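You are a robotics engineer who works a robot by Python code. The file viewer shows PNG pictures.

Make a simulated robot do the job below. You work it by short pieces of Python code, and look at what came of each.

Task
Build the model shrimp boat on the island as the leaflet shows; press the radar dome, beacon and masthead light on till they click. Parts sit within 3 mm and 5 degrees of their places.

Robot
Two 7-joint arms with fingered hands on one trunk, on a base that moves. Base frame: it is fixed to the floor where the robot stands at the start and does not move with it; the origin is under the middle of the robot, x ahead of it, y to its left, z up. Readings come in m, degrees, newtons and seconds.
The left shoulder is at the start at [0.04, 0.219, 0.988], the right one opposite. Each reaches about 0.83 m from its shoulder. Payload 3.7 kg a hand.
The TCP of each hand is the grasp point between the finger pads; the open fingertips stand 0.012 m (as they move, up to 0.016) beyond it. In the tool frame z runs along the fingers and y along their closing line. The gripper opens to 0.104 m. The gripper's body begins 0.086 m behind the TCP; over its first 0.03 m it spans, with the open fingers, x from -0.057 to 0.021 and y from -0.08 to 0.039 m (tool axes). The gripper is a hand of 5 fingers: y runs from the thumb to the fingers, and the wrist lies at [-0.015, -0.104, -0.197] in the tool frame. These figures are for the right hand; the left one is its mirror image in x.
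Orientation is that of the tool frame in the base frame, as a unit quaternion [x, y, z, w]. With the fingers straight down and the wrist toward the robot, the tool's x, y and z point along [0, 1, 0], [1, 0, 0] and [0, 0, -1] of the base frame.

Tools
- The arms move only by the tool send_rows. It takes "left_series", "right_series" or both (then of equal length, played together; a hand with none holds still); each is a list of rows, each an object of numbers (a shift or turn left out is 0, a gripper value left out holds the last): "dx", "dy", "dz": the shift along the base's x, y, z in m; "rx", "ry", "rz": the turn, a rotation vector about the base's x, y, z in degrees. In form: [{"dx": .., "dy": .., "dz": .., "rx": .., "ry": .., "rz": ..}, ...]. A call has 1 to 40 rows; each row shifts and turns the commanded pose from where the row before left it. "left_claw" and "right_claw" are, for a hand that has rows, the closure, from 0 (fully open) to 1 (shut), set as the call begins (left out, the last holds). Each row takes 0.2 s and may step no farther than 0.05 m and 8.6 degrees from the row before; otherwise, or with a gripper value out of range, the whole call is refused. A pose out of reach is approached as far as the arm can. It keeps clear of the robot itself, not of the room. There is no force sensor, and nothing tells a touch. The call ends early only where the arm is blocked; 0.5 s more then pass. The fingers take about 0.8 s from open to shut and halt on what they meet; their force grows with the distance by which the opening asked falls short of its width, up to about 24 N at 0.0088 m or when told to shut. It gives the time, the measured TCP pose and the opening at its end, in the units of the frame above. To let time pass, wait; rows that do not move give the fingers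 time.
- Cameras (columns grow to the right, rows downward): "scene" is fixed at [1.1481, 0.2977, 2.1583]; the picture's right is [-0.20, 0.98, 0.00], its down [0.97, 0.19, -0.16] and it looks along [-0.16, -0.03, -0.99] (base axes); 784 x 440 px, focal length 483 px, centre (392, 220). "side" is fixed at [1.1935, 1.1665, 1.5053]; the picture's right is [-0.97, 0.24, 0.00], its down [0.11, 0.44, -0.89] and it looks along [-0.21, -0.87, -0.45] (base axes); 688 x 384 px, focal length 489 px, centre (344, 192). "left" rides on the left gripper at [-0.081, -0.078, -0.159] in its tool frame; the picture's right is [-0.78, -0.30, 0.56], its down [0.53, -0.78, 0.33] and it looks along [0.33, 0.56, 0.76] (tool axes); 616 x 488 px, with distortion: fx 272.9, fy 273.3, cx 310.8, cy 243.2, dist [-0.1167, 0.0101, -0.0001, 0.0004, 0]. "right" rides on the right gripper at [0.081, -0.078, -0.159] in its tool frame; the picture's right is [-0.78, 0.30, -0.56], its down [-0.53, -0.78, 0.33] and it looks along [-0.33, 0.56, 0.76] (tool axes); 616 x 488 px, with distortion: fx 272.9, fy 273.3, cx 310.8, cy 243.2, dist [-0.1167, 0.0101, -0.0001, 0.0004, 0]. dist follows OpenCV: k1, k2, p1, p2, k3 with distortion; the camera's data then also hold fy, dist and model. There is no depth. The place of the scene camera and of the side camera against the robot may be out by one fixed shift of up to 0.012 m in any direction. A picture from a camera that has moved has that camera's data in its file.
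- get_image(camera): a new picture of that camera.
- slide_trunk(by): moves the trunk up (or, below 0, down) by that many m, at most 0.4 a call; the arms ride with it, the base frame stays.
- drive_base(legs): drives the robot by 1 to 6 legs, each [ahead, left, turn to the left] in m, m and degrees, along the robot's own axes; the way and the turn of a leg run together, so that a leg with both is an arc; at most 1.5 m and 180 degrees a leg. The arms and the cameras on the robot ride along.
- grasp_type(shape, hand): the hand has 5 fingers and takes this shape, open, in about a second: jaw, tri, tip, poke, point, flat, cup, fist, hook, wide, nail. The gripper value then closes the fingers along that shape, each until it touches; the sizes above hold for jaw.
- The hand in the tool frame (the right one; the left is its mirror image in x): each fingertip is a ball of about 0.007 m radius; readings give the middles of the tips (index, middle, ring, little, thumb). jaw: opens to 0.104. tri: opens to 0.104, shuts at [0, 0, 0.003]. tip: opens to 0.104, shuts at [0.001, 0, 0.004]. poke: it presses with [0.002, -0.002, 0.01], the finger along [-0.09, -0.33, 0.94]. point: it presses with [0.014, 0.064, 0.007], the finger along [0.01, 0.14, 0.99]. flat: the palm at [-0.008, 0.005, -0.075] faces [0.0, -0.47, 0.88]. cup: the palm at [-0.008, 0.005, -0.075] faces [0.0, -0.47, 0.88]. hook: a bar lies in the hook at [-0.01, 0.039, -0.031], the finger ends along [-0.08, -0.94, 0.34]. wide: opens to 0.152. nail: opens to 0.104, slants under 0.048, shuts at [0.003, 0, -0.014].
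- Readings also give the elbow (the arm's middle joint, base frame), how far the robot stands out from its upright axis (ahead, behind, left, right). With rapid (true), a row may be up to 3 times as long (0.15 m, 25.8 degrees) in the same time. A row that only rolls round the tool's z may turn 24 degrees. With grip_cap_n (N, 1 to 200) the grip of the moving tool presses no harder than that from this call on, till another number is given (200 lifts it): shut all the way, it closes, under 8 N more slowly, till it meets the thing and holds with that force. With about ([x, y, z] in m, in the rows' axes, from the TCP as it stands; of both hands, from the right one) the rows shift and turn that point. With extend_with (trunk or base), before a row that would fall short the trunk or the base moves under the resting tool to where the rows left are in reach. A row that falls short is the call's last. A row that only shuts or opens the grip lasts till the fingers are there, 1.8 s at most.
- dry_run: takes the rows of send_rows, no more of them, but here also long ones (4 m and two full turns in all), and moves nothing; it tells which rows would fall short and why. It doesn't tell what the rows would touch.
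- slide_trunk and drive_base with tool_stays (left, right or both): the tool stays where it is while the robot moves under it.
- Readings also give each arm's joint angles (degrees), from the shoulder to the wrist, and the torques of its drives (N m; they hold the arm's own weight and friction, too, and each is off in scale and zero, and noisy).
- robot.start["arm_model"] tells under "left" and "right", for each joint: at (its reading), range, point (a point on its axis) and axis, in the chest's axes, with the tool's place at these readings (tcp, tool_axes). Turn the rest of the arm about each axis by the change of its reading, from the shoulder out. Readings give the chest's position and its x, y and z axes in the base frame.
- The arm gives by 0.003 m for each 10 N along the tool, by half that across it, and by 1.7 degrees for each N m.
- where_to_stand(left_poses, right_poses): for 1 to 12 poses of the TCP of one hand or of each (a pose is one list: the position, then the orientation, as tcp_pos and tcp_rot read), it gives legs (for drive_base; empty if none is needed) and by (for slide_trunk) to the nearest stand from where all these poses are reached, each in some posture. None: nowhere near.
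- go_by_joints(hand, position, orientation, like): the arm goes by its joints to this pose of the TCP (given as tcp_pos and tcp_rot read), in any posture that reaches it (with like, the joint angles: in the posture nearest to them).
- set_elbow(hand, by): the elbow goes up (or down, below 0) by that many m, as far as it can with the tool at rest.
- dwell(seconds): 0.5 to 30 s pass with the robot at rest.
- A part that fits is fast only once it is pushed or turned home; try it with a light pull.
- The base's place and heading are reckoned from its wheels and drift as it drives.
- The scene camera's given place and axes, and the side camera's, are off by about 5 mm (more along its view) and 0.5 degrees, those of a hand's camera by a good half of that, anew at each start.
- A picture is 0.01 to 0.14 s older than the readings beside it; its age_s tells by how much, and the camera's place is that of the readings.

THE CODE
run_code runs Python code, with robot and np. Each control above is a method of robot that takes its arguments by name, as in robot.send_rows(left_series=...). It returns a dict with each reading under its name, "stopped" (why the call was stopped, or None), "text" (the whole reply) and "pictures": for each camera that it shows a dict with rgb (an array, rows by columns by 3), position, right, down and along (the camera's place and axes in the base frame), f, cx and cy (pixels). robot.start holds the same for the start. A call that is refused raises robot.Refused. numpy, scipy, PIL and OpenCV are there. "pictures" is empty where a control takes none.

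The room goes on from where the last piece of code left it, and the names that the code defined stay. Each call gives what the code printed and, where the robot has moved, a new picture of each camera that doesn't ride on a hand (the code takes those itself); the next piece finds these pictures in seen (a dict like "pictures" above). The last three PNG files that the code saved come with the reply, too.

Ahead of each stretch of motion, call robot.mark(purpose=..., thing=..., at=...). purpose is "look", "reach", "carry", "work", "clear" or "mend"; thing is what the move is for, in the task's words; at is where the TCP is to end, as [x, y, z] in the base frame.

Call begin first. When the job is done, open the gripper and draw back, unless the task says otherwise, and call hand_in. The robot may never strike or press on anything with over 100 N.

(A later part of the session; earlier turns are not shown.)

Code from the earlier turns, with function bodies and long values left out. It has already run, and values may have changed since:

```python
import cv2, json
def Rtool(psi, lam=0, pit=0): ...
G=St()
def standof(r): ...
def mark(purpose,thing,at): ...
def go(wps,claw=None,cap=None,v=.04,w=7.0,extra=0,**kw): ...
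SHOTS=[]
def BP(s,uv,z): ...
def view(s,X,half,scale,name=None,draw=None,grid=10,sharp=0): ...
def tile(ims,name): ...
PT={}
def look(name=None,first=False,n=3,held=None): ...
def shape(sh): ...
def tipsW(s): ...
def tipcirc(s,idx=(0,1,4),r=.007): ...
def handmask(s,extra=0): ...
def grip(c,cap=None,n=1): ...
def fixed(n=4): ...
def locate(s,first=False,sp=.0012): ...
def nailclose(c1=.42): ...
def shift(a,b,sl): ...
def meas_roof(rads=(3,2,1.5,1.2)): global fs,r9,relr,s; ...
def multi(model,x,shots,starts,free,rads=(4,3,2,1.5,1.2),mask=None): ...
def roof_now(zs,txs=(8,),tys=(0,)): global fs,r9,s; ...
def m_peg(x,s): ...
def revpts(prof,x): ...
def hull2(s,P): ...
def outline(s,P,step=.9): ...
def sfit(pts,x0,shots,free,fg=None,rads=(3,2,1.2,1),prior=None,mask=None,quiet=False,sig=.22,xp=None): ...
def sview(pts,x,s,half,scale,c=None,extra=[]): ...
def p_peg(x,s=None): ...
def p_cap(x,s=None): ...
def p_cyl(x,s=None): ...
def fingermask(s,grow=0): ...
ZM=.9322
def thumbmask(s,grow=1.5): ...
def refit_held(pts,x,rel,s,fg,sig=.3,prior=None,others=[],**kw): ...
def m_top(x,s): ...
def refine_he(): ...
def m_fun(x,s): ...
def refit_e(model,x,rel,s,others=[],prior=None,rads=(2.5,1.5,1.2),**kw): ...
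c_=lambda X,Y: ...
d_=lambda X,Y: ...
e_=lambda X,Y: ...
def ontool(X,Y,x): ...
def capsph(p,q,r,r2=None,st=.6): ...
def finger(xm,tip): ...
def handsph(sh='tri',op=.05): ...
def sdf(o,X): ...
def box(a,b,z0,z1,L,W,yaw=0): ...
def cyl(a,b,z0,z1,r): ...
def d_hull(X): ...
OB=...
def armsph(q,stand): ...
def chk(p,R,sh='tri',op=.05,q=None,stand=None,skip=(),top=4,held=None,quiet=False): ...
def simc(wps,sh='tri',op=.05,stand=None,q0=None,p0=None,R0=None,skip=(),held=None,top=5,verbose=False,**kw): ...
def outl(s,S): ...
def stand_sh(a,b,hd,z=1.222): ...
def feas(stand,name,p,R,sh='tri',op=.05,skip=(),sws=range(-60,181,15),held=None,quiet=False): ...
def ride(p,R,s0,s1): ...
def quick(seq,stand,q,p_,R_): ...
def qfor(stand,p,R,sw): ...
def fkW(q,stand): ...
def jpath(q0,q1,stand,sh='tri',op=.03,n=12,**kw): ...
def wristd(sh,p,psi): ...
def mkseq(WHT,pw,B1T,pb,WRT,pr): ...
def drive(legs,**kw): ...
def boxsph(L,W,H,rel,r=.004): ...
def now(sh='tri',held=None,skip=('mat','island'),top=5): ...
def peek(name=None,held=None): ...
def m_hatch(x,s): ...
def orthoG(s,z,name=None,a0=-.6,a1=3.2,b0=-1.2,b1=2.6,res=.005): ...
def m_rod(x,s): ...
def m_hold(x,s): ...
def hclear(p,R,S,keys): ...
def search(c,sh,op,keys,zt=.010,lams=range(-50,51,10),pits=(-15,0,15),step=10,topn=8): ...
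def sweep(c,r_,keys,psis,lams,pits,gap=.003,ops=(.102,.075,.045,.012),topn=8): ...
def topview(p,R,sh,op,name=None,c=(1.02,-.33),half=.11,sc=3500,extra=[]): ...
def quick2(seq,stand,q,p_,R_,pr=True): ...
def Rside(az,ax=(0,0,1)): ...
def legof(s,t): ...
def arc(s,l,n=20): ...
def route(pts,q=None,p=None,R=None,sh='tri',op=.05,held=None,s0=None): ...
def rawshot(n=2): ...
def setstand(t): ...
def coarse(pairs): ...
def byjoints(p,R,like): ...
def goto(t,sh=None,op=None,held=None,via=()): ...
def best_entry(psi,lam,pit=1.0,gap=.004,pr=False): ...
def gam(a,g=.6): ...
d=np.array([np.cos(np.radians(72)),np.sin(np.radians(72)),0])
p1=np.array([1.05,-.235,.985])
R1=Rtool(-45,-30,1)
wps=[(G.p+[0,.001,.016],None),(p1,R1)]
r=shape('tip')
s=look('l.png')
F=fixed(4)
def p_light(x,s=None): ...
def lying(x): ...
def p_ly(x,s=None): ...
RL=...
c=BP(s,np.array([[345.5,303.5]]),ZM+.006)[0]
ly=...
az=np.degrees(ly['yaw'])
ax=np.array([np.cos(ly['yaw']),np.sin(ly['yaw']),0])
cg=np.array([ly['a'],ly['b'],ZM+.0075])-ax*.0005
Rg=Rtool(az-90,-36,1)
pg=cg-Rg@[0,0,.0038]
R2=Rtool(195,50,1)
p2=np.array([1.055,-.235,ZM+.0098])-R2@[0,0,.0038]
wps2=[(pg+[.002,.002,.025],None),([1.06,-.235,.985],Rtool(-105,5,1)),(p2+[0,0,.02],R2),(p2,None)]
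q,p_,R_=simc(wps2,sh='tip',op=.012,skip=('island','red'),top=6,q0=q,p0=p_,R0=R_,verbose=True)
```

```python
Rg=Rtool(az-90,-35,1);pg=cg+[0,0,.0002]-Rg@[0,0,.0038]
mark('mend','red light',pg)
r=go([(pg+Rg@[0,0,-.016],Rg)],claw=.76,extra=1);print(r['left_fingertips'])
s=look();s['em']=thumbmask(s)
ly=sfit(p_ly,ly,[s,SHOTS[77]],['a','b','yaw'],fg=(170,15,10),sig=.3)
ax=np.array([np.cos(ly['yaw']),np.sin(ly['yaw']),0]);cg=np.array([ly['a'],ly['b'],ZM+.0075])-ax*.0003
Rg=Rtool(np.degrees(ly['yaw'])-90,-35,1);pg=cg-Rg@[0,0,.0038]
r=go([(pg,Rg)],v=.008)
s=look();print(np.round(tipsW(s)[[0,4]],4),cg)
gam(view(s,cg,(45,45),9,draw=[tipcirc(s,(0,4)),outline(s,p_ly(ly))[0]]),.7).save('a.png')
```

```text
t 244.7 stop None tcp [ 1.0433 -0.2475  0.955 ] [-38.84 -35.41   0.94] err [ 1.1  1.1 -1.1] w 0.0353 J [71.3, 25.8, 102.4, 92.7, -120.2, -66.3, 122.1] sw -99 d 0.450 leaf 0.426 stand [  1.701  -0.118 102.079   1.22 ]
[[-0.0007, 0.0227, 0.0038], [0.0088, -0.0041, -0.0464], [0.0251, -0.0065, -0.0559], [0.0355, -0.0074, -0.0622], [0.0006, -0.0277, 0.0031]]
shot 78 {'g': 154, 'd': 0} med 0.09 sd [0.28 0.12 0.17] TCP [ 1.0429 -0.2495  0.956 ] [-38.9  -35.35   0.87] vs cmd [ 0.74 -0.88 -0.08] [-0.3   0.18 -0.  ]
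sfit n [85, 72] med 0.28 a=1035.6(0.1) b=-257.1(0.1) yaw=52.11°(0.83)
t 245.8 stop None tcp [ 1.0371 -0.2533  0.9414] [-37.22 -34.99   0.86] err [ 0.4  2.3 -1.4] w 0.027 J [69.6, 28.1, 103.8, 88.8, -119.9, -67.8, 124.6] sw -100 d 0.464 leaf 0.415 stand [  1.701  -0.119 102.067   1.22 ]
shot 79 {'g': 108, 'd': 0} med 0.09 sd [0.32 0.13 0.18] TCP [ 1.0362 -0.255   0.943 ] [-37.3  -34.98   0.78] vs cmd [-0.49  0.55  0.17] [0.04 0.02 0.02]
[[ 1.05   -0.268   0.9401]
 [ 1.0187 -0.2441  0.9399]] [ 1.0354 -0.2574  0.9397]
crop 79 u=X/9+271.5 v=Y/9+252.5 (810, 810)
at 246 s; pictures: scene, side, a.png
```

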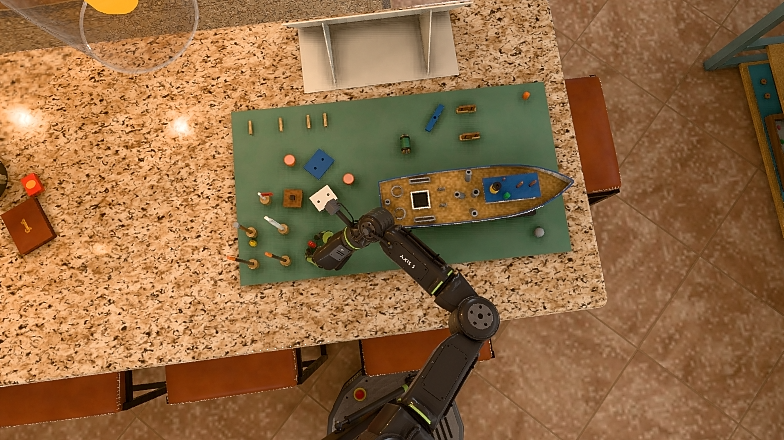

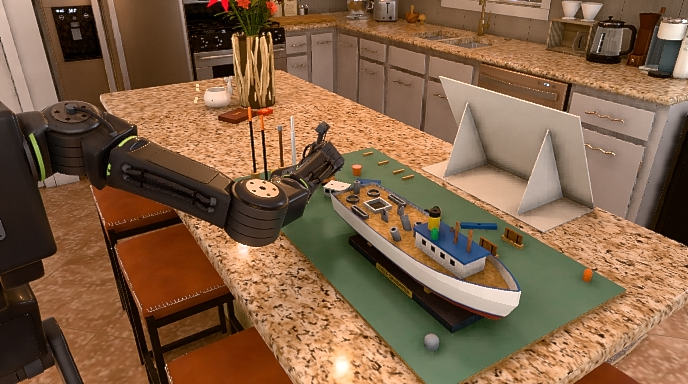

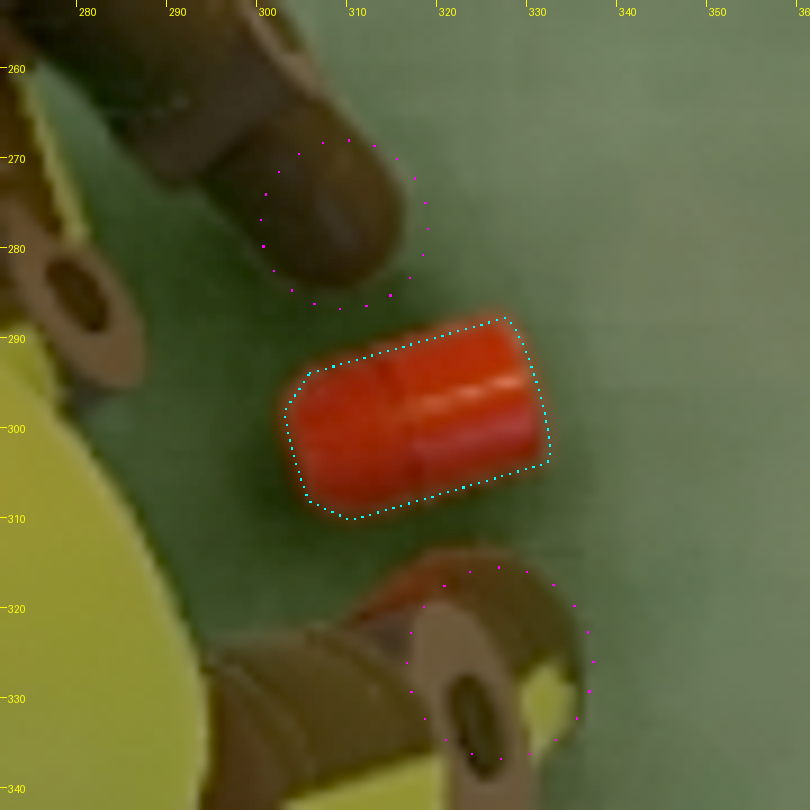

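```python
r=go([(G.p+[0,0,-.0008],None)],claw=1,cap=3.5,extra=5);print(r['left_fingertips'])
r=go([(G.p+[.002,.002,.022],None)],v=.008);print(r['left_fingertips'])
s=look('l.png');s['em']=thumbmask(s)
x0=lying(ly);x0.update(a=x0['a']+.002,b=x0['b']+.002,z=x0['z']+.022)
gam(view(s,G.p,(45,45),9,draw=[tipcirc(s,(0,4)),outline(s,p_light(x0))[0]]),.7).save('a.png')
```

```text
t 247.7 stop None tcp [ 1.0371 -0.2534  0.941 ] [-37.39 -35.07   0.84] err [ 0.9  1.7 -1.2] w 0.0048 J [69.5, 28.1, 103.9, 88.7, -119.9, -67.8, 124.6] sw -100 d 0.464 leaf 0.414 stand [  1.701  -0.119 102.062   1.22 ]
[[-0.0014, 0.008, 0.004], [0.009, -0.0039, -0.0519], [0.0246, -0.0065, -0.0604], [0.0372, -0.0071, -0.066], [-0.0003, -0.0122, 0.0035]]
t 249.0 stop None tcp [ 1.0388 -0.2506  0.9628] [-37.39 -35.07   0.84] err [ 0.6  2.4 -1.4] w 0.0002 J [71.4, 27.7, 100.9, 90.7, -120.6, -69.1, 122.3] sw -100 d 0.457 leaf 0.415 stand [  1.701  -0.119 102.062   1.22 ]
[[-0.0018, 0.0044, 0.0039], [0.0087, -0.0035, -0.0471], [0.0256, -0.0071, -0.0564], [0.0359, -0.0085, -0.062], [-0.0001, -0.0081, 0.0033]]
shot 80 {'g': 177, 'd': 0} med 0.07 sd [0.26 0.11 0.15] TCP [ 1.0378 -0.2522  0.9643] [-37.35 -34.93   0.77] vs cmd [-0.47  0.8   0.16] [ 0.05 -0.02 -0.05]
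crop 80 u=X/9+268.5 v=Y/9+252.5 (810, 810)
at 249 s; pictures: scene, side, l.png, a.png
```

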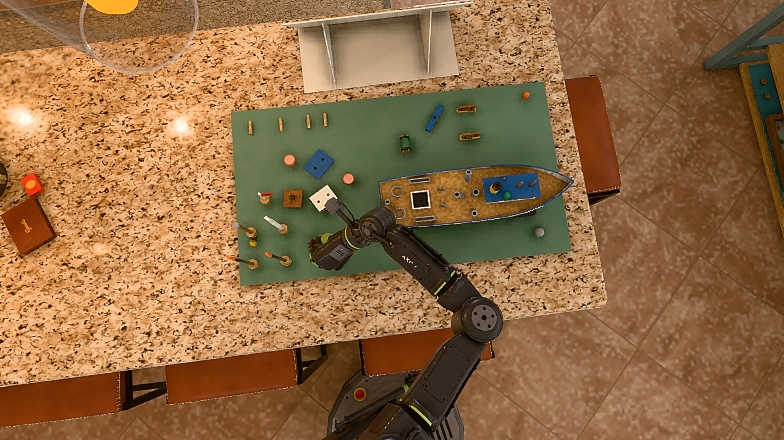

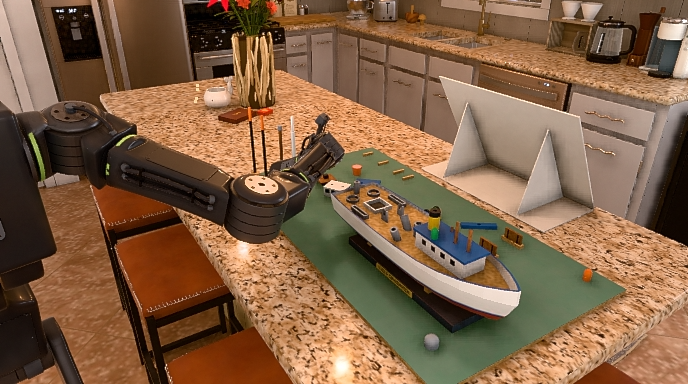

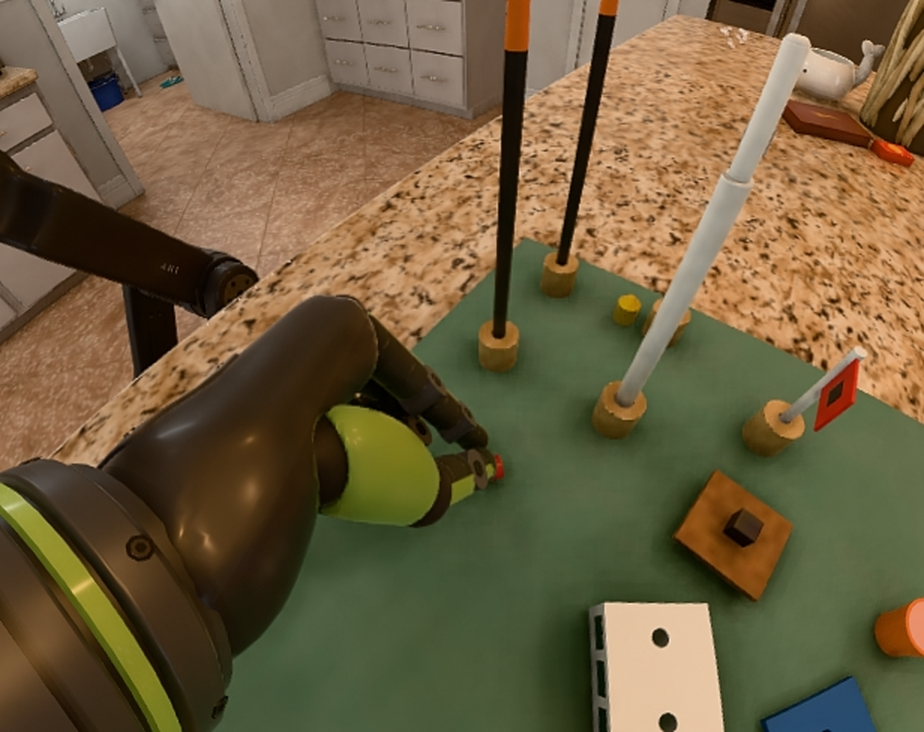

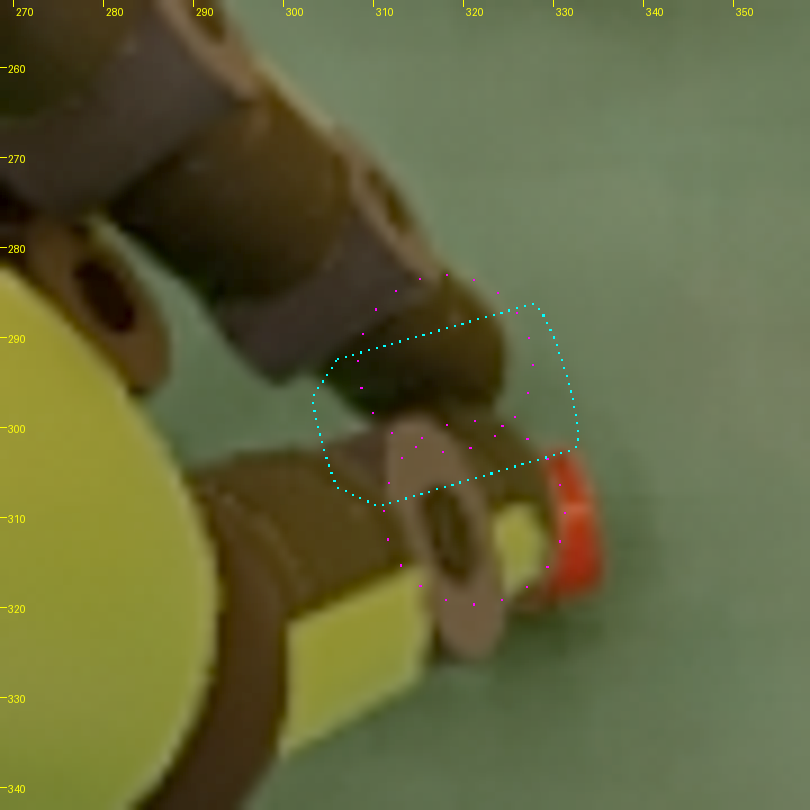

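```python
chk(G.p,G.R,'nail',.104,skip=('island',))
r=shape('nail')
s=look('l.png');s['em']=handmask(s)
ly=sfit(p_ly,ly,[s],['a','b','yaw'],fg=(170,15,10),sig=.3,rads=(5,4,3,2,1.2,1))
sview(p_ly,ly,s,35,10).save('a.png')
```

```text
h_out2/index 19.7 mat/thumb 22.2 out2/index 27.2 wh/thumb 27.5
nail 0.0953 [[0.0005, 0.0581, 0.0027], [0.0087, -0.0035, -0.0471], [0.0256, -0.0071, -0.0564], [0.0359, -0.0085, -0.062], [0.0, -0.0552, 0.0032]]
shot 81 {'g': 200, 'd': 0} med 0.05 sd [0.24 0.1  0.14] TCP [ 1.0379 -0.2524  0.9643] [-37.34 -34.96   0.73] vs cmd [ 0.09 -0.18 -0.03] [-0.    0.05  0.01]
sfit n [86] med 0.20 a=1033.6(0.1) b=-255.0(0.1) yaw=48.51°(0.84)
crop 81 u=X/10+282.5 v=Y/10+277.5 (700, 700)
at 250 s; pictures: scene, side, l.png, a.png
```

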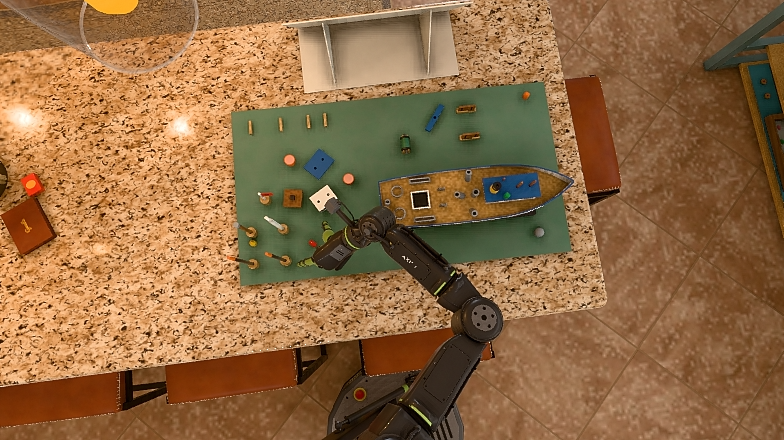

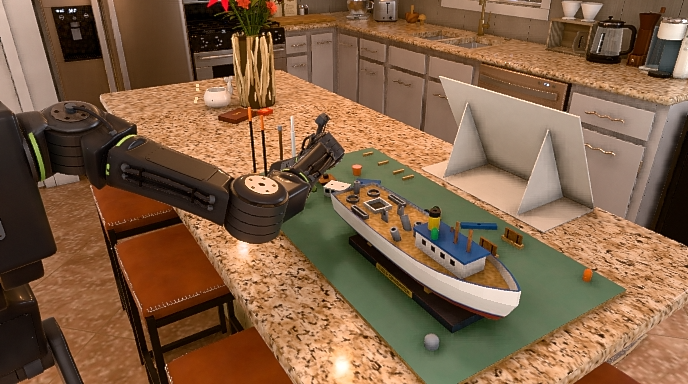

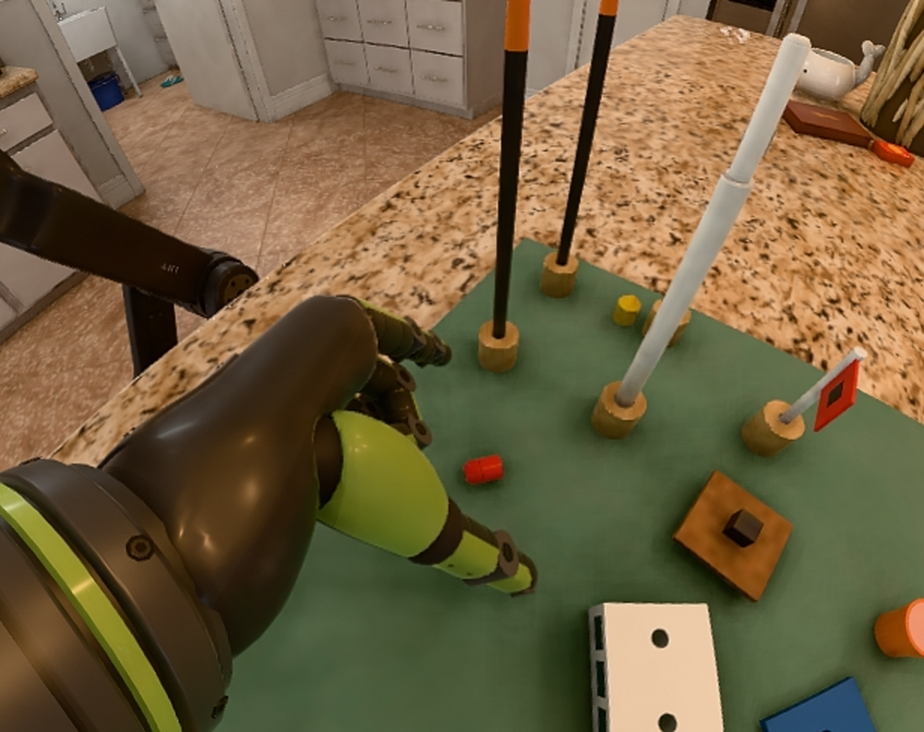

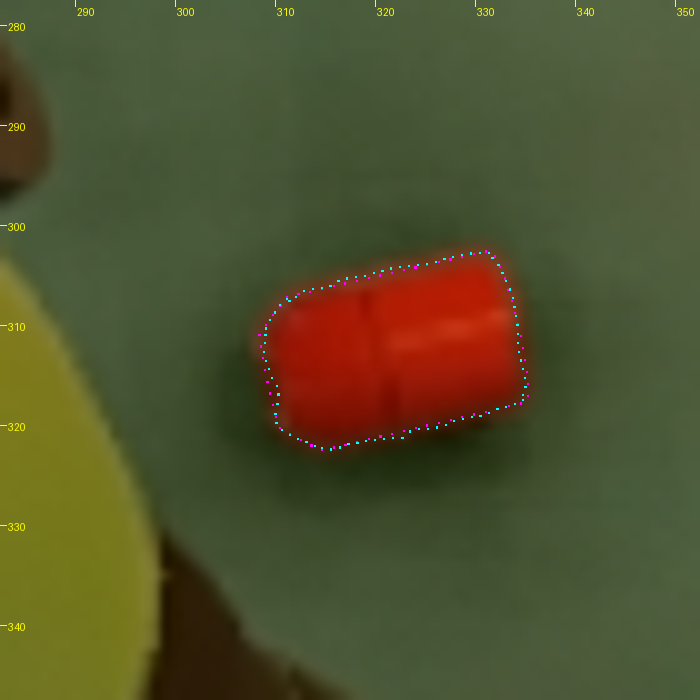

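```python
ax=np.array([np.cos(ly['yaw']),np.sin(ly['yaw']),0]);cg=np.array([ly['a'],ly['b'],ZM+.007])
Rg=Rtool(np.degrees(ly['yaw'])-90,-25,.5);tm=np.array([-.002,0,-.014]);pg=cg-Rg@tm
OB['red']=('cap',cg-ax*.004-[0,0,.001],cg+ax*.004-[0,0,.001],.006)
chk(pg,Rg,'nail',.024,skip=('island',),top=5);H=handsph('nail',.024);print({k:round(float(((pg+v[:,:3]@Rg.T)[:,2]-v[:,3]).min()-ZM)*1e3,1) for k,v in H.items()})
r=go([(pg+[0,0,.012],Rg)],claw=.76,extra=2);print(r['left_fingertips'])
s=look();print(np.round(tipsW(s),4),cg)
gam(view(s,cg,(55,55),8,draw=[tipcirc(s,(0,4)),outline(s,p_ly(ly))[0]]),.7).save('a.png')
```

```text
mat/index -0.7 red/thumb 5.5 h_out2/index 20.3 out2/index 27.9 hull/wrist 36.2
{'index': -0.7, 'middle': 10.7, 'ring': 7.3, 'little': 7.6, 'thumb': -0.6, 'palm': 43.0, 'wrist': 75.5, 'cam': 140.7}
t 251.2 stop None tcp [ 1.0312 -0.2574  0.9371] [-41.12 -24.97   0.41] err [ 0.2  0.8 -0.6] w 0.0312 J [74.5, 33.6, 104.8, 86.8, -120.1, -68.0, 113.7] sw -94 d 0.471 leaf 0.402 stand [  1.701  -0.119 102.064   1.22 ]
[[-0.0018, 0.0208, -0.0145], [0.0087, -0.0035, -0.0471], [0.0256, -0.0071, -0.0564], [0.0359, -0.0085, -0.062], [-0.0021, -0.0238, -0.0151]]
shot 82 {'g': 159, 'd': 0} med 0.12 sd [0.23 0.19 0.25] TCP [ 1.0313 -0.2578  0.9372] [-41.13 -25.     0.42] vs cmd [ 0.31  0.31 -0.49] [0.03 0.03 0.15]
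[[ 1.0499 -0.2681  0.9512]
 [ 1.0467 -0.2344  0.9762]
 [ 1.0567 -0.2175  0.9774]
 [ 1.0633 -0.2078  0.9781]
 [ 1.0163 -0.2387  0.9516]] [ 1.0336 -0.255   0.9392]
crop 82 u=X/8+253.5 v=Y/8+243.5 (880, 880)
at 251 s; pictures: scene, side, a.png
```

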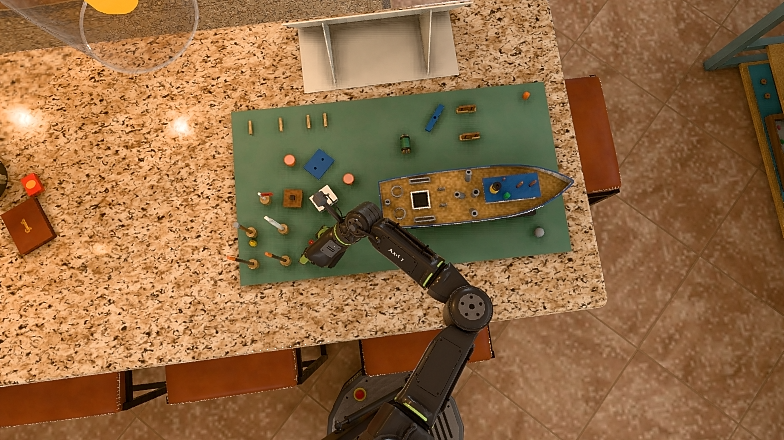

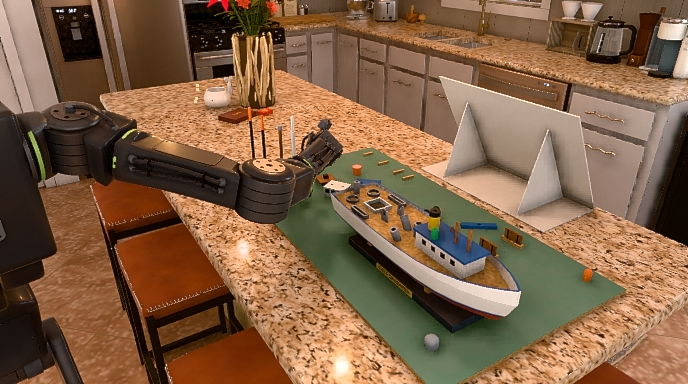

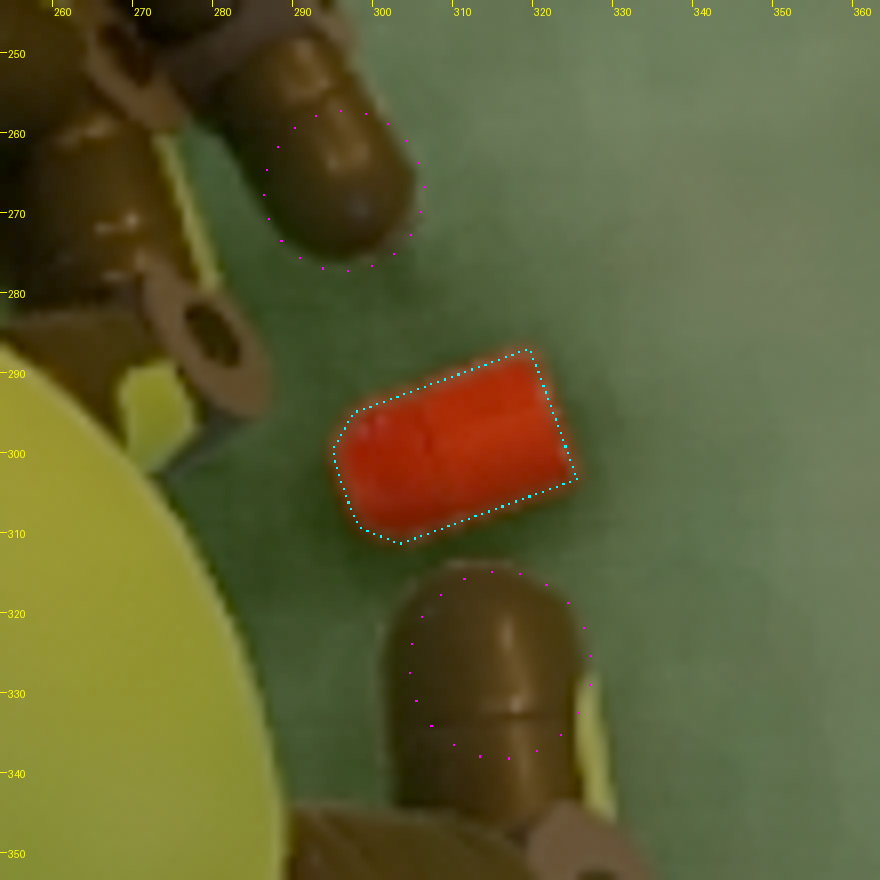

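```python
r=go([(G.p+[.0007,-.0015,-.0148],None)],v=.006,extra=1);print(np.array(r['left_fingertips'])[[0,4]])
r=grip(1,5,n=5)
s=peek();print(np.round(tipsW(s)[[0,4]],4));a=gam(view(s,cg,(45,45),8,draw=[tipcirc(s,(0,4)),outline(s,p_ly(ly))[0]]),.7)
r=go([(G.p+[0,0,.026],None)],v=.008);print(np.array(r['left_fingertips'])[[0,4]])
s=look();tile([a,gam(view(s,G.p+[0,0,.012],(45,45),8,draw=[tipcirc(s,(0,4))]),.7)],'a.png')
```

```text
t 252.4 stop None tcp [ 1.033  -0.258   0.9231] [-41.16 -25.1    0.36] err [1.  1.3 0.7] w 0.0254 J [72.7, 33.6, 106.7, 86.0, -119.1, -67.2, 114.7] sw -94 d 0.474 leaf 0.401 stand [  1.701  -0.119 102.064   1.22 ]
[[-0.0019  0.0202 -0.0141]
 [-0.0018 -0.0203 -0.0147]]
t 254.6 stop None tcp [ 1.033  -0.2583  0.9226] [-41.16 -25.1    0.36] err [1.  1.1 0.2] w 0.0071 J [72.7, 33.7, 106.8, 85.9, -119.1, -67.2, 114.7] sw -94 d 0.474 leaf 0.401 stand [  1.701  -0.119 102.064   1.22 ]
tips [[-0.0045, 0.0099, -0.0143], [0.0087, -0.0021, -0.0535], [0.0255, -0.006, -0.0614], [0.0354, -0.0063, -0.0672], [-0.0027, -0.0126, -0.016]]
shot 83 {'g': 159, 'd': 0} med 0.08 sd [0.21 0.09 0.13] TCP [ 1.0323 -0.2594  0.923 ] [-41.15 -25.05   0.43] vs cmd [-0.72 -1.16  0.42] [-0.01 -0.08  0.01]
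[[ 1.041  -0.2644  0.938 ]
 [ 1.0256 -0.2478  0.9386]]
crop 83 u=X/8+259.5 v=Y/8+248.5 (720, 720)
t 255.9 stop None tcp [ 1.0339 -0.2595  0.9495] [-41.05 -24.99   0.4 ] err [ 1.9 -0.2  1.1] w 0.0049 J [76.0, 33.7, 103.3, 87.8, -120.9, -68.3, 112.6] sw -94 d 0.467 leaf 0.401 stand [  1.701  -0.119 102.065   1.22 ]
[[-0.0039  0.0082 -0.0126]
 [-0.0025 -0.0129 -0.0155]]
shot 84 {'g': 235, 'd': 0} med 0.07 sd [0.18 0.1  0.13] TCP [ 1.032  -0.2593  0.9487] [-41.09 -25.     0.41] vs cmd [-0.05  0.04  0.31] [-0.    0.01  0.04]
crop 84 u=X/8+265.5 v=Y/8+245.5 (720, 720)
at 256 s; pictures: scene, side, a.png
```

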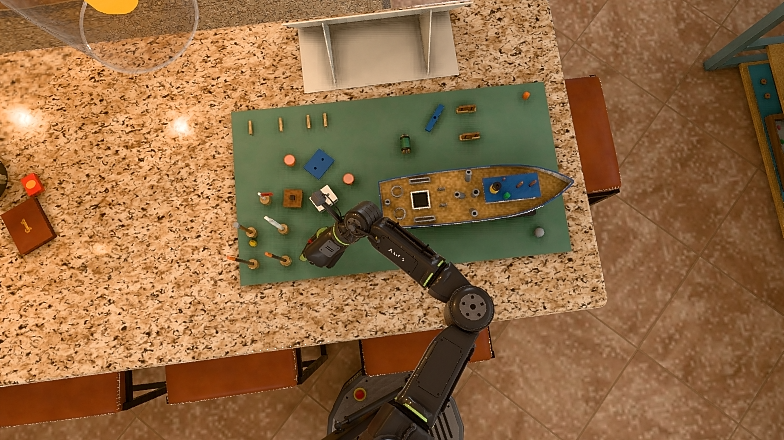

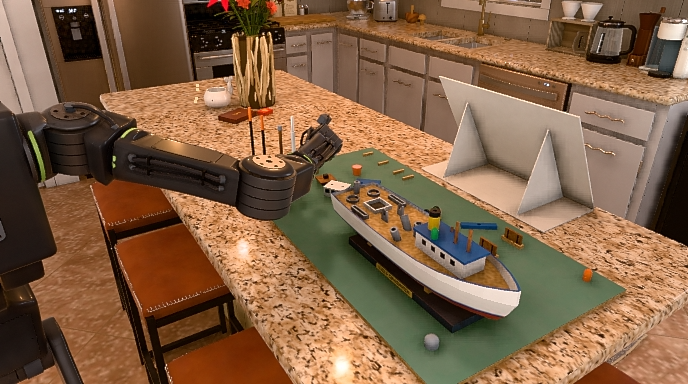

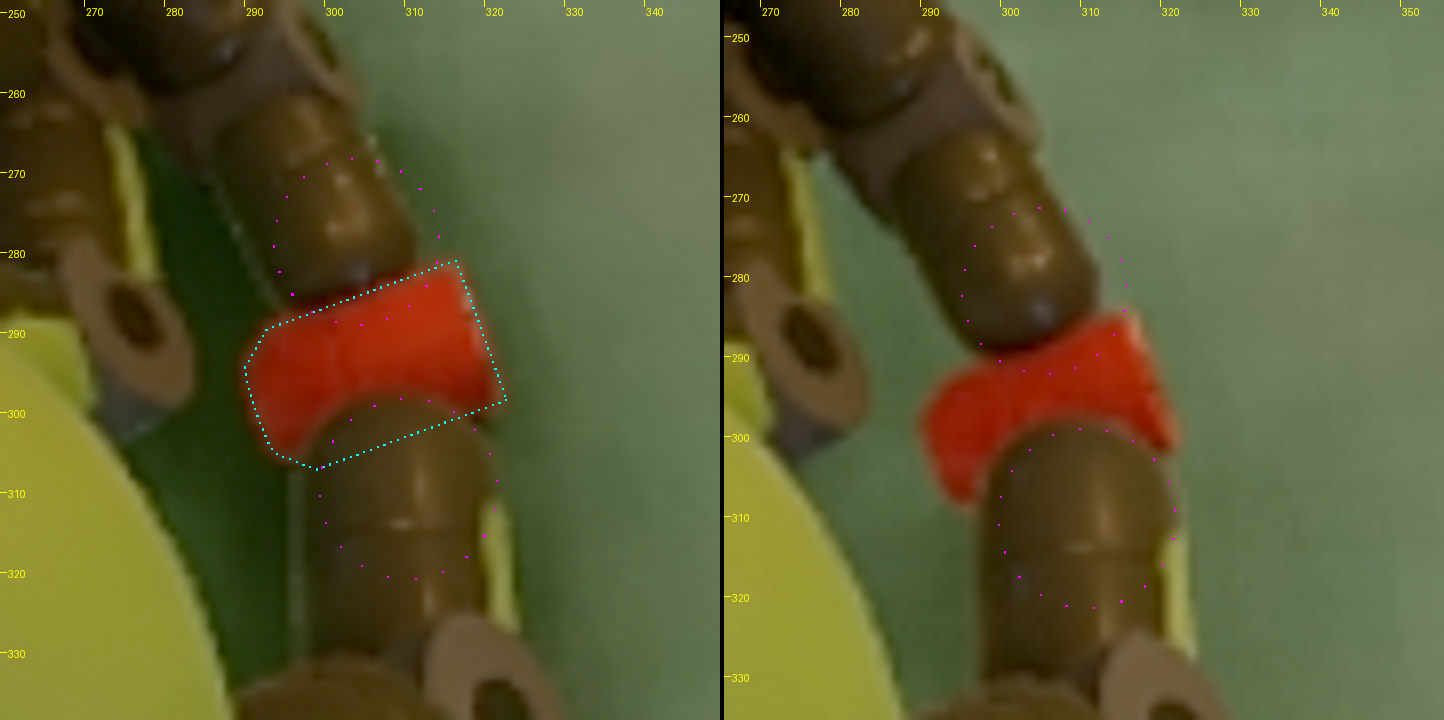

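```python
s=look();m=np.ones((488,616),np.uint8);cv2.circle(m,(309,311),15,0,-1);cv2.circle(m,(303,280),12,0,-1);s['em']=m
def p_ly2(x,s=None):
    ax=np.array([np.cos(x['yaw'])*np.cos(x['tx']),np.sin(x['yaw'])*np.cos(x['tx']),np.sin(x['tx'])]);k=np.cross([0,0,1],ax);k=k/np.linalg.norm(k)*np.arccos(ax[2]);c=np.array([x['a'],x['b'],x['z']])-ax*x['H']/2
    return p_light(dict(x,a=c[0],b=c[1],z=c[2],tx=k[0],ty=k[1],yaw=0))
c=tipsW(s)[[0,4]].mean(0)
x=sfit(p_ly2,dict(ly,a=c[0],b=c[1],z=c[2]-.002,tx=0),[s],['a','b','z','yaw','tx'],fg=(170,15,10),sig=.3,rads=(4,3,2,1.2,1),prior=dict(a=.001,b=.001,z=.003,tx=.1,yaw=.1))
gam(sview(p_ly2,x,s,35,10),.7).save('a.png')
axw=np.array([np.cos(x['yaw'])*np.cos(x['tx']),np.sin(x['yaw'])*np.cos(x['tx']),np.sin(x['tx'])]);axT=G.R.T@axw;cT=G.R.T@(np.array([x['a'],x['b'],x['z']])-G.p);print('axis in tool',axT,'centre',cT,c)
R2=Rtool(183,55,-4);print('up',R2@axT,np.degrees(np.arccos((R2@axT)[2])))
p2=np.array([1.07,-.245,ZM+.0105])-R2@cT
wps2=[([1.05,-.25,.962],Rtool(-75,-10,.5)),([1.068,-.245,.965],Rtool(-150,15,0)),(p2+[0,0,.014],R2)]
q,p_,R_=simc(wps2+[(p2,None)],sh='nail',op=.008,skip=('island','red'),top=6,w=8)
H=handsph('nail',.008);print({k:round(float(((p2+v[:,:3]@R2.T)[:,2]-v[:,3]).min()-ZM)*1e3,1) for k,v in H.items()})
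```

```text
shot 85 {'g': 237, 'd': 0} med 0.07 sd [0.18 0.1  0.13] TCP [ 1.032  -0.2593  0.9487] [-41.09 -25.     0.41] vs cmd [-0.01  0.    0.  ] [-0. -0.  0.]
sfit n [46] med 0.14 a=1033.3(0.7) b=-253.7(0.4) z=961.2(1.5) yaw=48.97°(1.42) tx=-1.72°(1.69)
crop 85 u=X/10+266.5 v=Y/10+263.5 (700, 700)
axis in tool [ 0.9186 -0.0012 -0.3952] centre [-0.0007 -0.0026 -0.0135] [ 1.0321 -0.2554  0.9628]
up [-0.0157 -0.2049  0.9786] 11.860995148065324
rows 22 margin [19. 52. 21. 25. 31. 48. 63.] dmax 0.466 end q [ 100.   29.  126.  114. -123.   15.  -33.] sw -57 | mat/index@21 3.8 out2/index@5 14.5 h_out2/index@0 31.2 hull/wrist@21 45.9 mast/index@11 46.3 wh/index@21 48.9
{'index': 3.8, 'middle': 21.7, 'ring': 39.8, 'little': 53.0, 'thumb': 4.8, 'palm': 35.0, 'wrist': 60.0, 'cam': 8.9}
at 256 s; pictures: a.png
```

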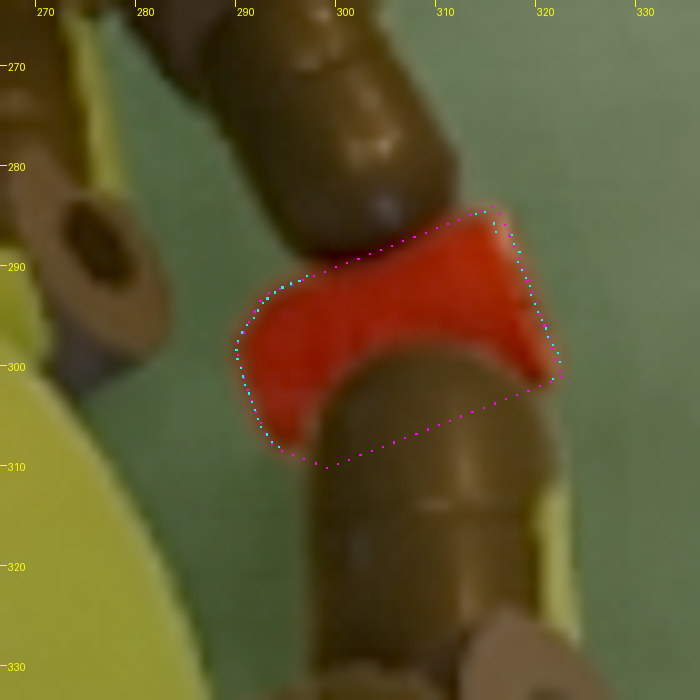

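```python
mark('mend','red light',p2)
r=go(wps2,w=8);print(np.array(r['left_fingertips'])[[0,4]])
s=look('l.png');F=fixed(4);c=G.p+G.R@cT;print(c)
axw=G.R@axT;k=np.cross([0,0,1],axw);k=k/np.linalg.norm(k)*np.arccos(axw[2]);b_=c-axw*RL['H']/2;x0=dict(RL,a=b_[0],b=b_[1],z=b_[2],tx=k[0],ty=k[1],yaw=0)
tile([gam(view(s,c,(35,35),10,draw=[outline(s,p_light(x0))[0]]),.7),gam(view(F[1],c,(20,20),14),.7),gam(view(F[0],c,(20,20),14),.7)],'a.png')
```

```text
t 260.6 stop None tcp [ 1.07   -0.2566  0.9496] [-173.67   55.17   -2.58] err [1.1 0.1 0.2] w 0.005 J [105.5, 30.3, 124.1, 116.8, -122.7, 17.7, -37.3] sw -52 d 0.354 leaf 0.528 stand [  1.7    -0.119 102.065   1.221]
[[-0.0039  0.0082 -0.0126]
 [-0.0016 -0.013  -0.0157]]
shot 86 {'g': 21, 'd': 0} med 0.12 sd [0.59 0.67 0.33] TCP [ 1.07   -0.2571  0.95  ] [-173.57   55.21   -2.62] vs cmd [ 1.05 -0.49  0.57] [-0.1  -0.34  0.14]
[ 1.071  -0.2455  0.9573]
crop 86 u=X/10+269.5 v=Y/10+261.5 (700, 700)
crop side* u=X/14+257.5 v=Y/14+173.5 (560, 560)
crop scene* u=X/14+295.5 v=Y/14+235.5 (560, 560)
at 261 s; pictures: scene, side, l.png, a.png
```

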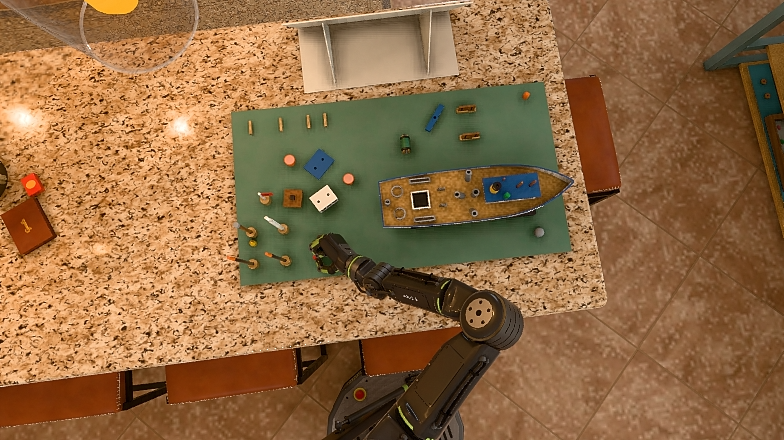

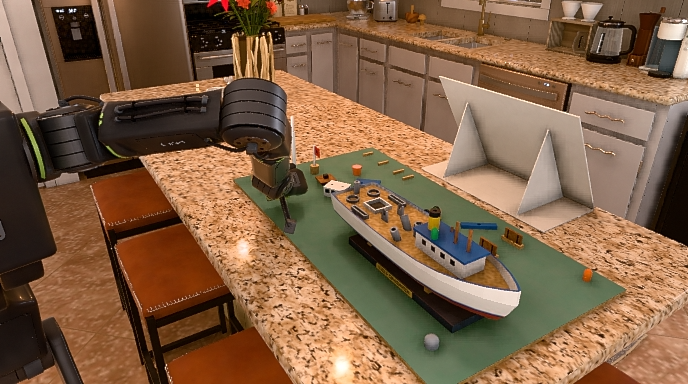

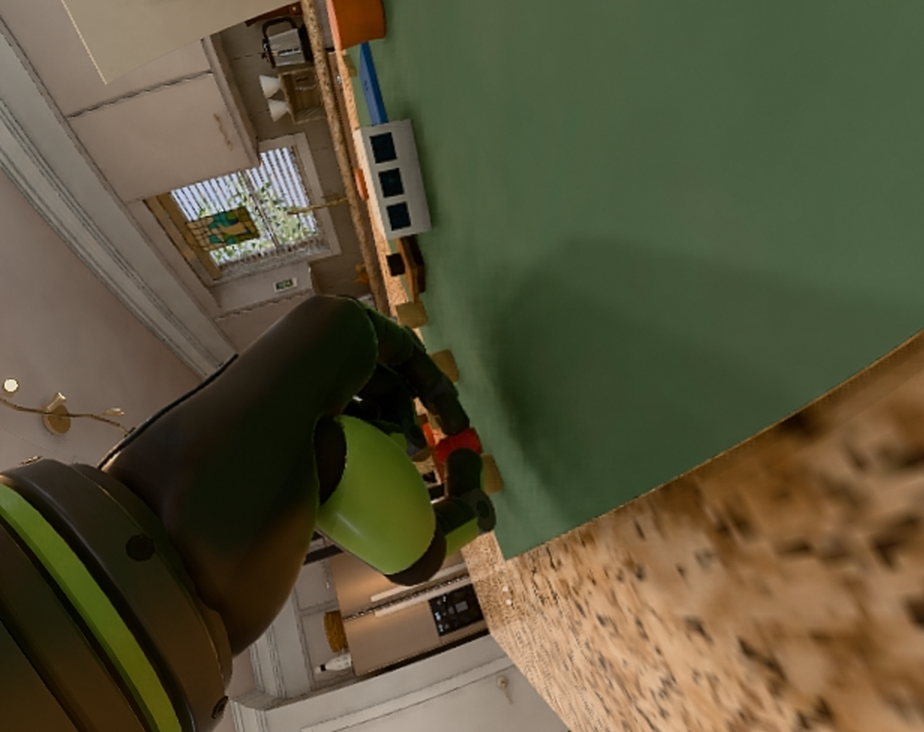

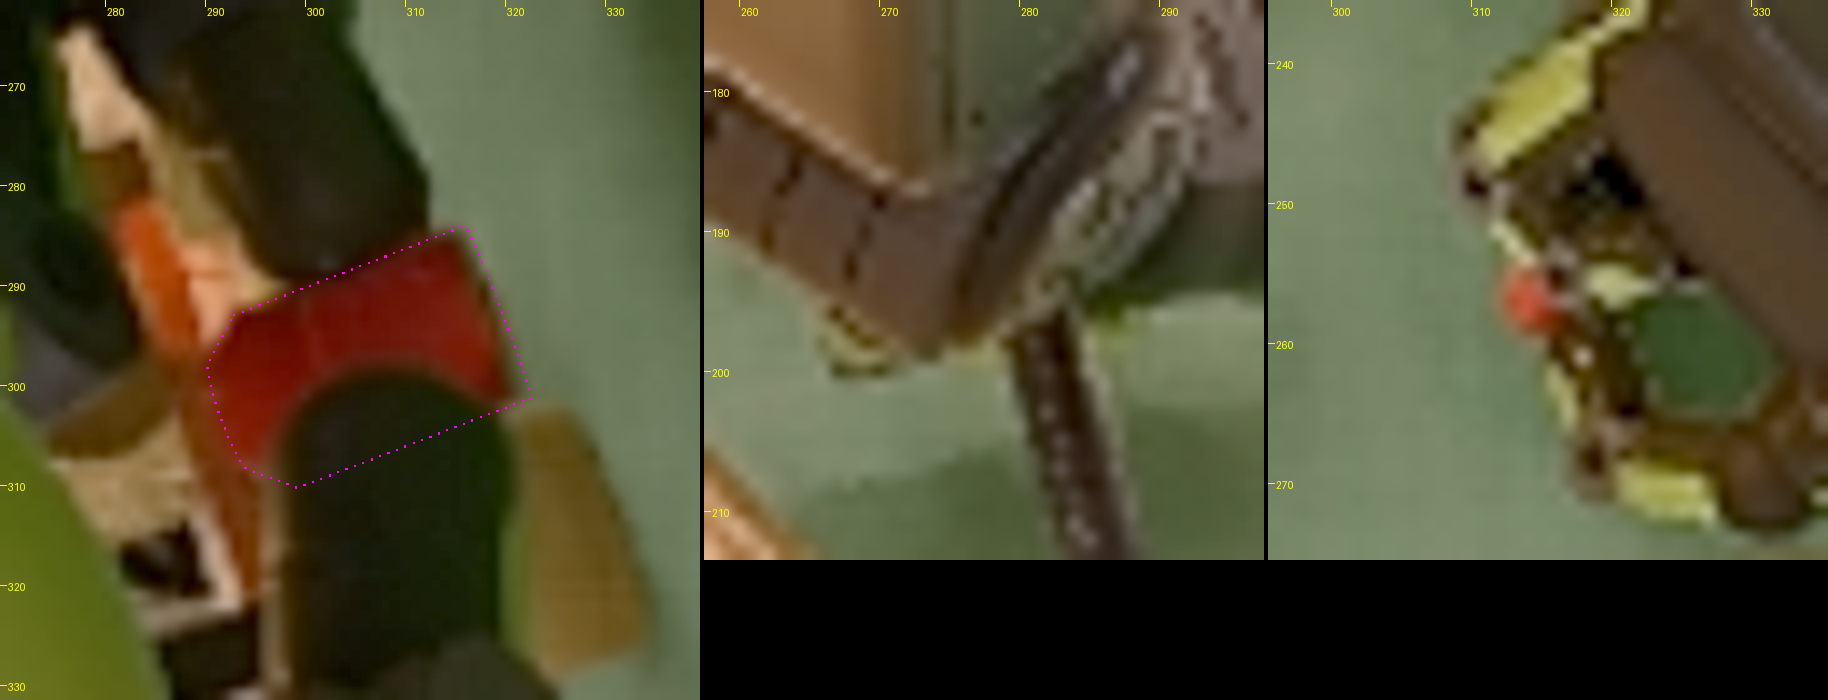

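```python
r=go([(G.p+[0,0,-.0158],None)],v=.005,extra=1);print(np.array(r['left_fingertips'])[[0,4]])
s=rawshot(2);a=gam(view(s,(305,296),(35,35),9),.7)
r=grip(.72,200,n=2)
s=rawshot(2);F=fixed(3);c=np.array([1.071,-.2455,.942])
tile([a,gam(view(s,(305,296),(35,35),9),.7),gam(view(F[0],c,(20,20),14),.7)],'a.png')
```

```text
t 261.9 stop None tcp [ 1.07   -0.2567  0.9328] [-173.6    55.13   -2.37] err [ 0.   0.4 -1.4] w 0.005 J [103.1, 31.4, 126.7, 115.4, -121.6, 18.8, -36.7] sw -52 d 0.360 leaf 0.524 stand [  1.7    -0.119 102.065   1.221]
[[-0.0039  0.0082 -0.0126]
 [-0.0016 -0.013  -0.0157]]
crop raw u=X/9+269.5 v=Y/9+260.5 (630, 630)
t 263.4 stop None tcp [ 1.0703 -0.257   0.9323] [-173.52   55.02   -2.54] err [ 0.4  0.1 -1.9] w 0.0295 J [103.2, 31.4, 126.7, 115.4, -121.7, 18.8, -36.7] sw -52 d 0.360 leaf 0.524 stand [  1.7    -0.119 102.065   1.221]
tips [[-0.002, 0.022, -0.0146], [0.0093, -0.0026, -0.0474], [0.0251, -0.0066, -0.0567], [0.0374, -0.008, -0.0621], [-0.0019, -0.0238, -0.0154]]
crop raw u=X/9+269.5 v=Y/9+260.5 (630, 630)
crop scene* u=X/14+296.5 v=Y/14+236.5 (560, 560)
at 263 s; pictures: scene, side, a.png
```

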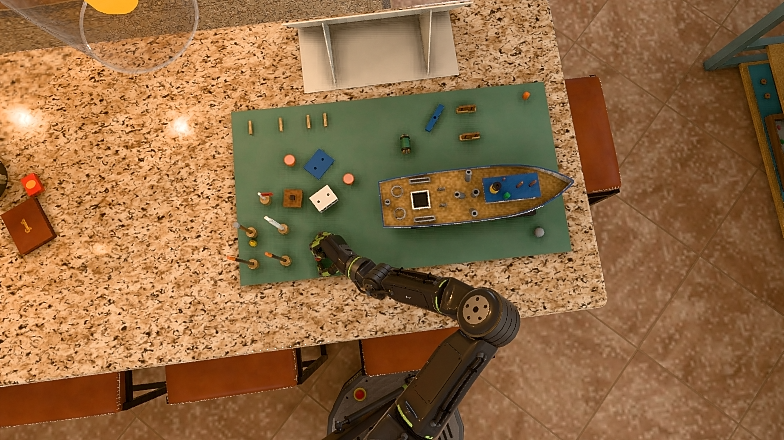

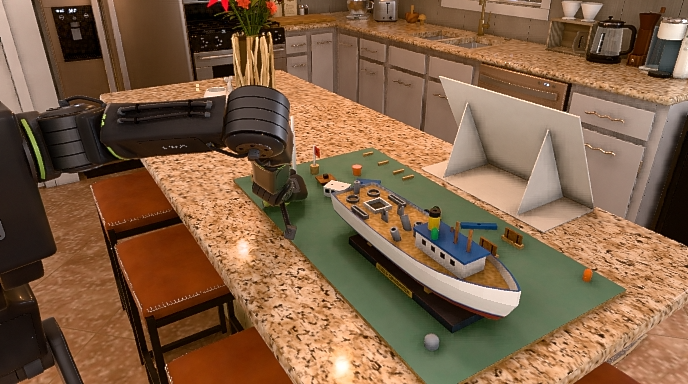

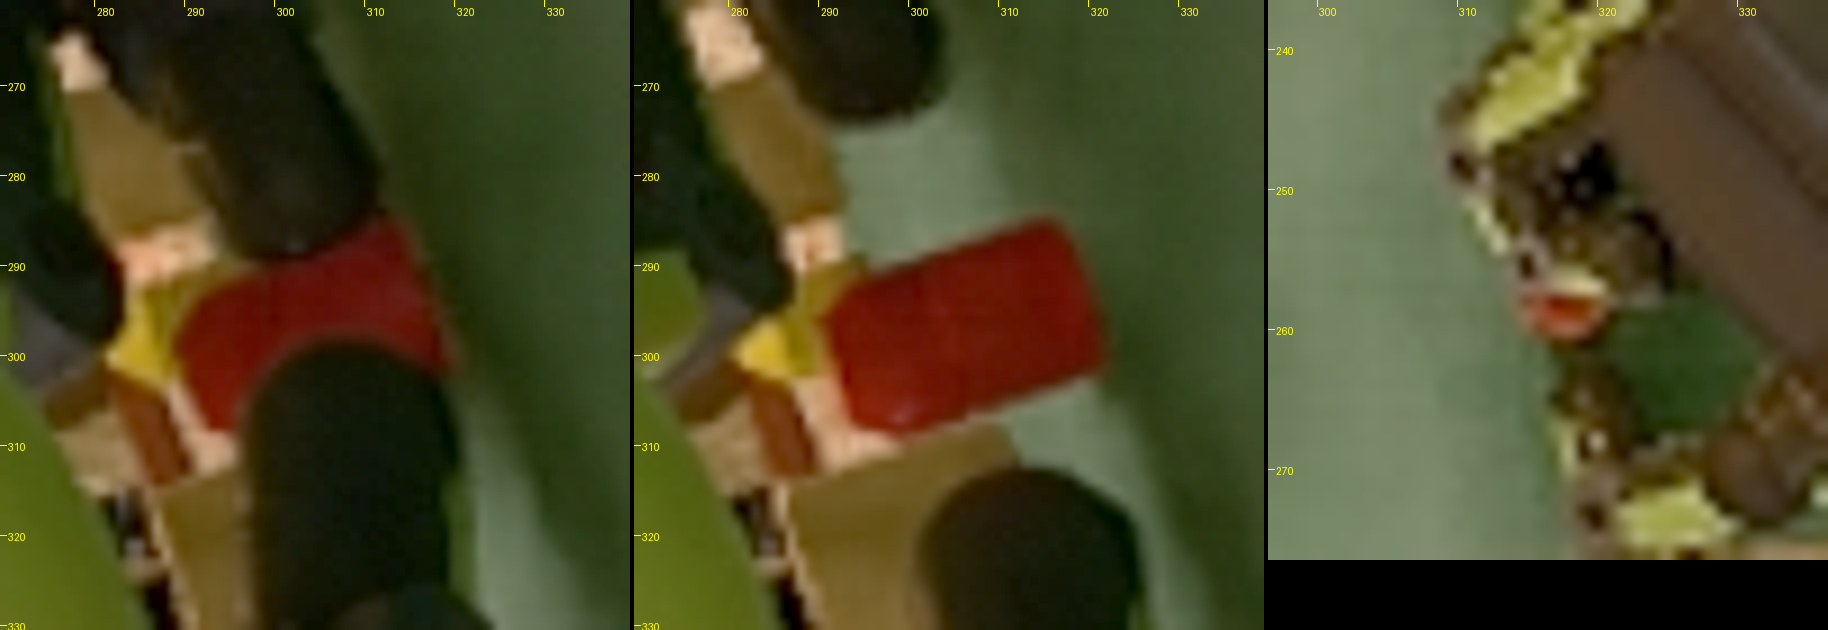

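```python
OB['red']=cyl(1.071,-.244,ZM,ZM+.0195,.006)
for psi in(170,185,200,215): print(psi,end=' ');chk(np.array([1.071,-.244,.947]),Rtool(psi,0,1.3),'tri',.03,skip=('mat','island','red'),top=3)
R1=Rtool(190,0,1.3);p1=np.array([1.071,-.24,.982])
wps=[(G.p+[0,.002,.022],None),(p1,R1)]
q,_,_=simc(wps,sh='nail',op=.03,skip=('mat','island'),w=8);chk(p1,R1,'tri',.104,skip=('mat','island'))
```

```text
170 out2/palm 19.5 h_out2/little 38.5 mast/little 51.7
185 out2/palm 18.3 h_out2/little 35.1 mast/ring 58.6
200 out2/little 16.0 h_out2/little 35.5 h_mast/middle 54.5
215 out2/little 20.5 h_out2/ring 34.9 h_mast/middle 53.4
rows 9 margin [-29.  52.  24.  19. -12.  90. 133.] dmax 0.357 end q [ 199.   37.   78.  124. -176.   22.  -20.] sw 11 | red/thumb@0 5.9 out2/palm@8 21.1 wh/index@0 39.8 hull/wrist@0 47.1 h_out2/index@0 61.1
out2/palm 21.1 mast/middle 51.6 red/thumb 52.2 wh/index 53.5
at 263 s; pictures: none, as the robot has not moved
```

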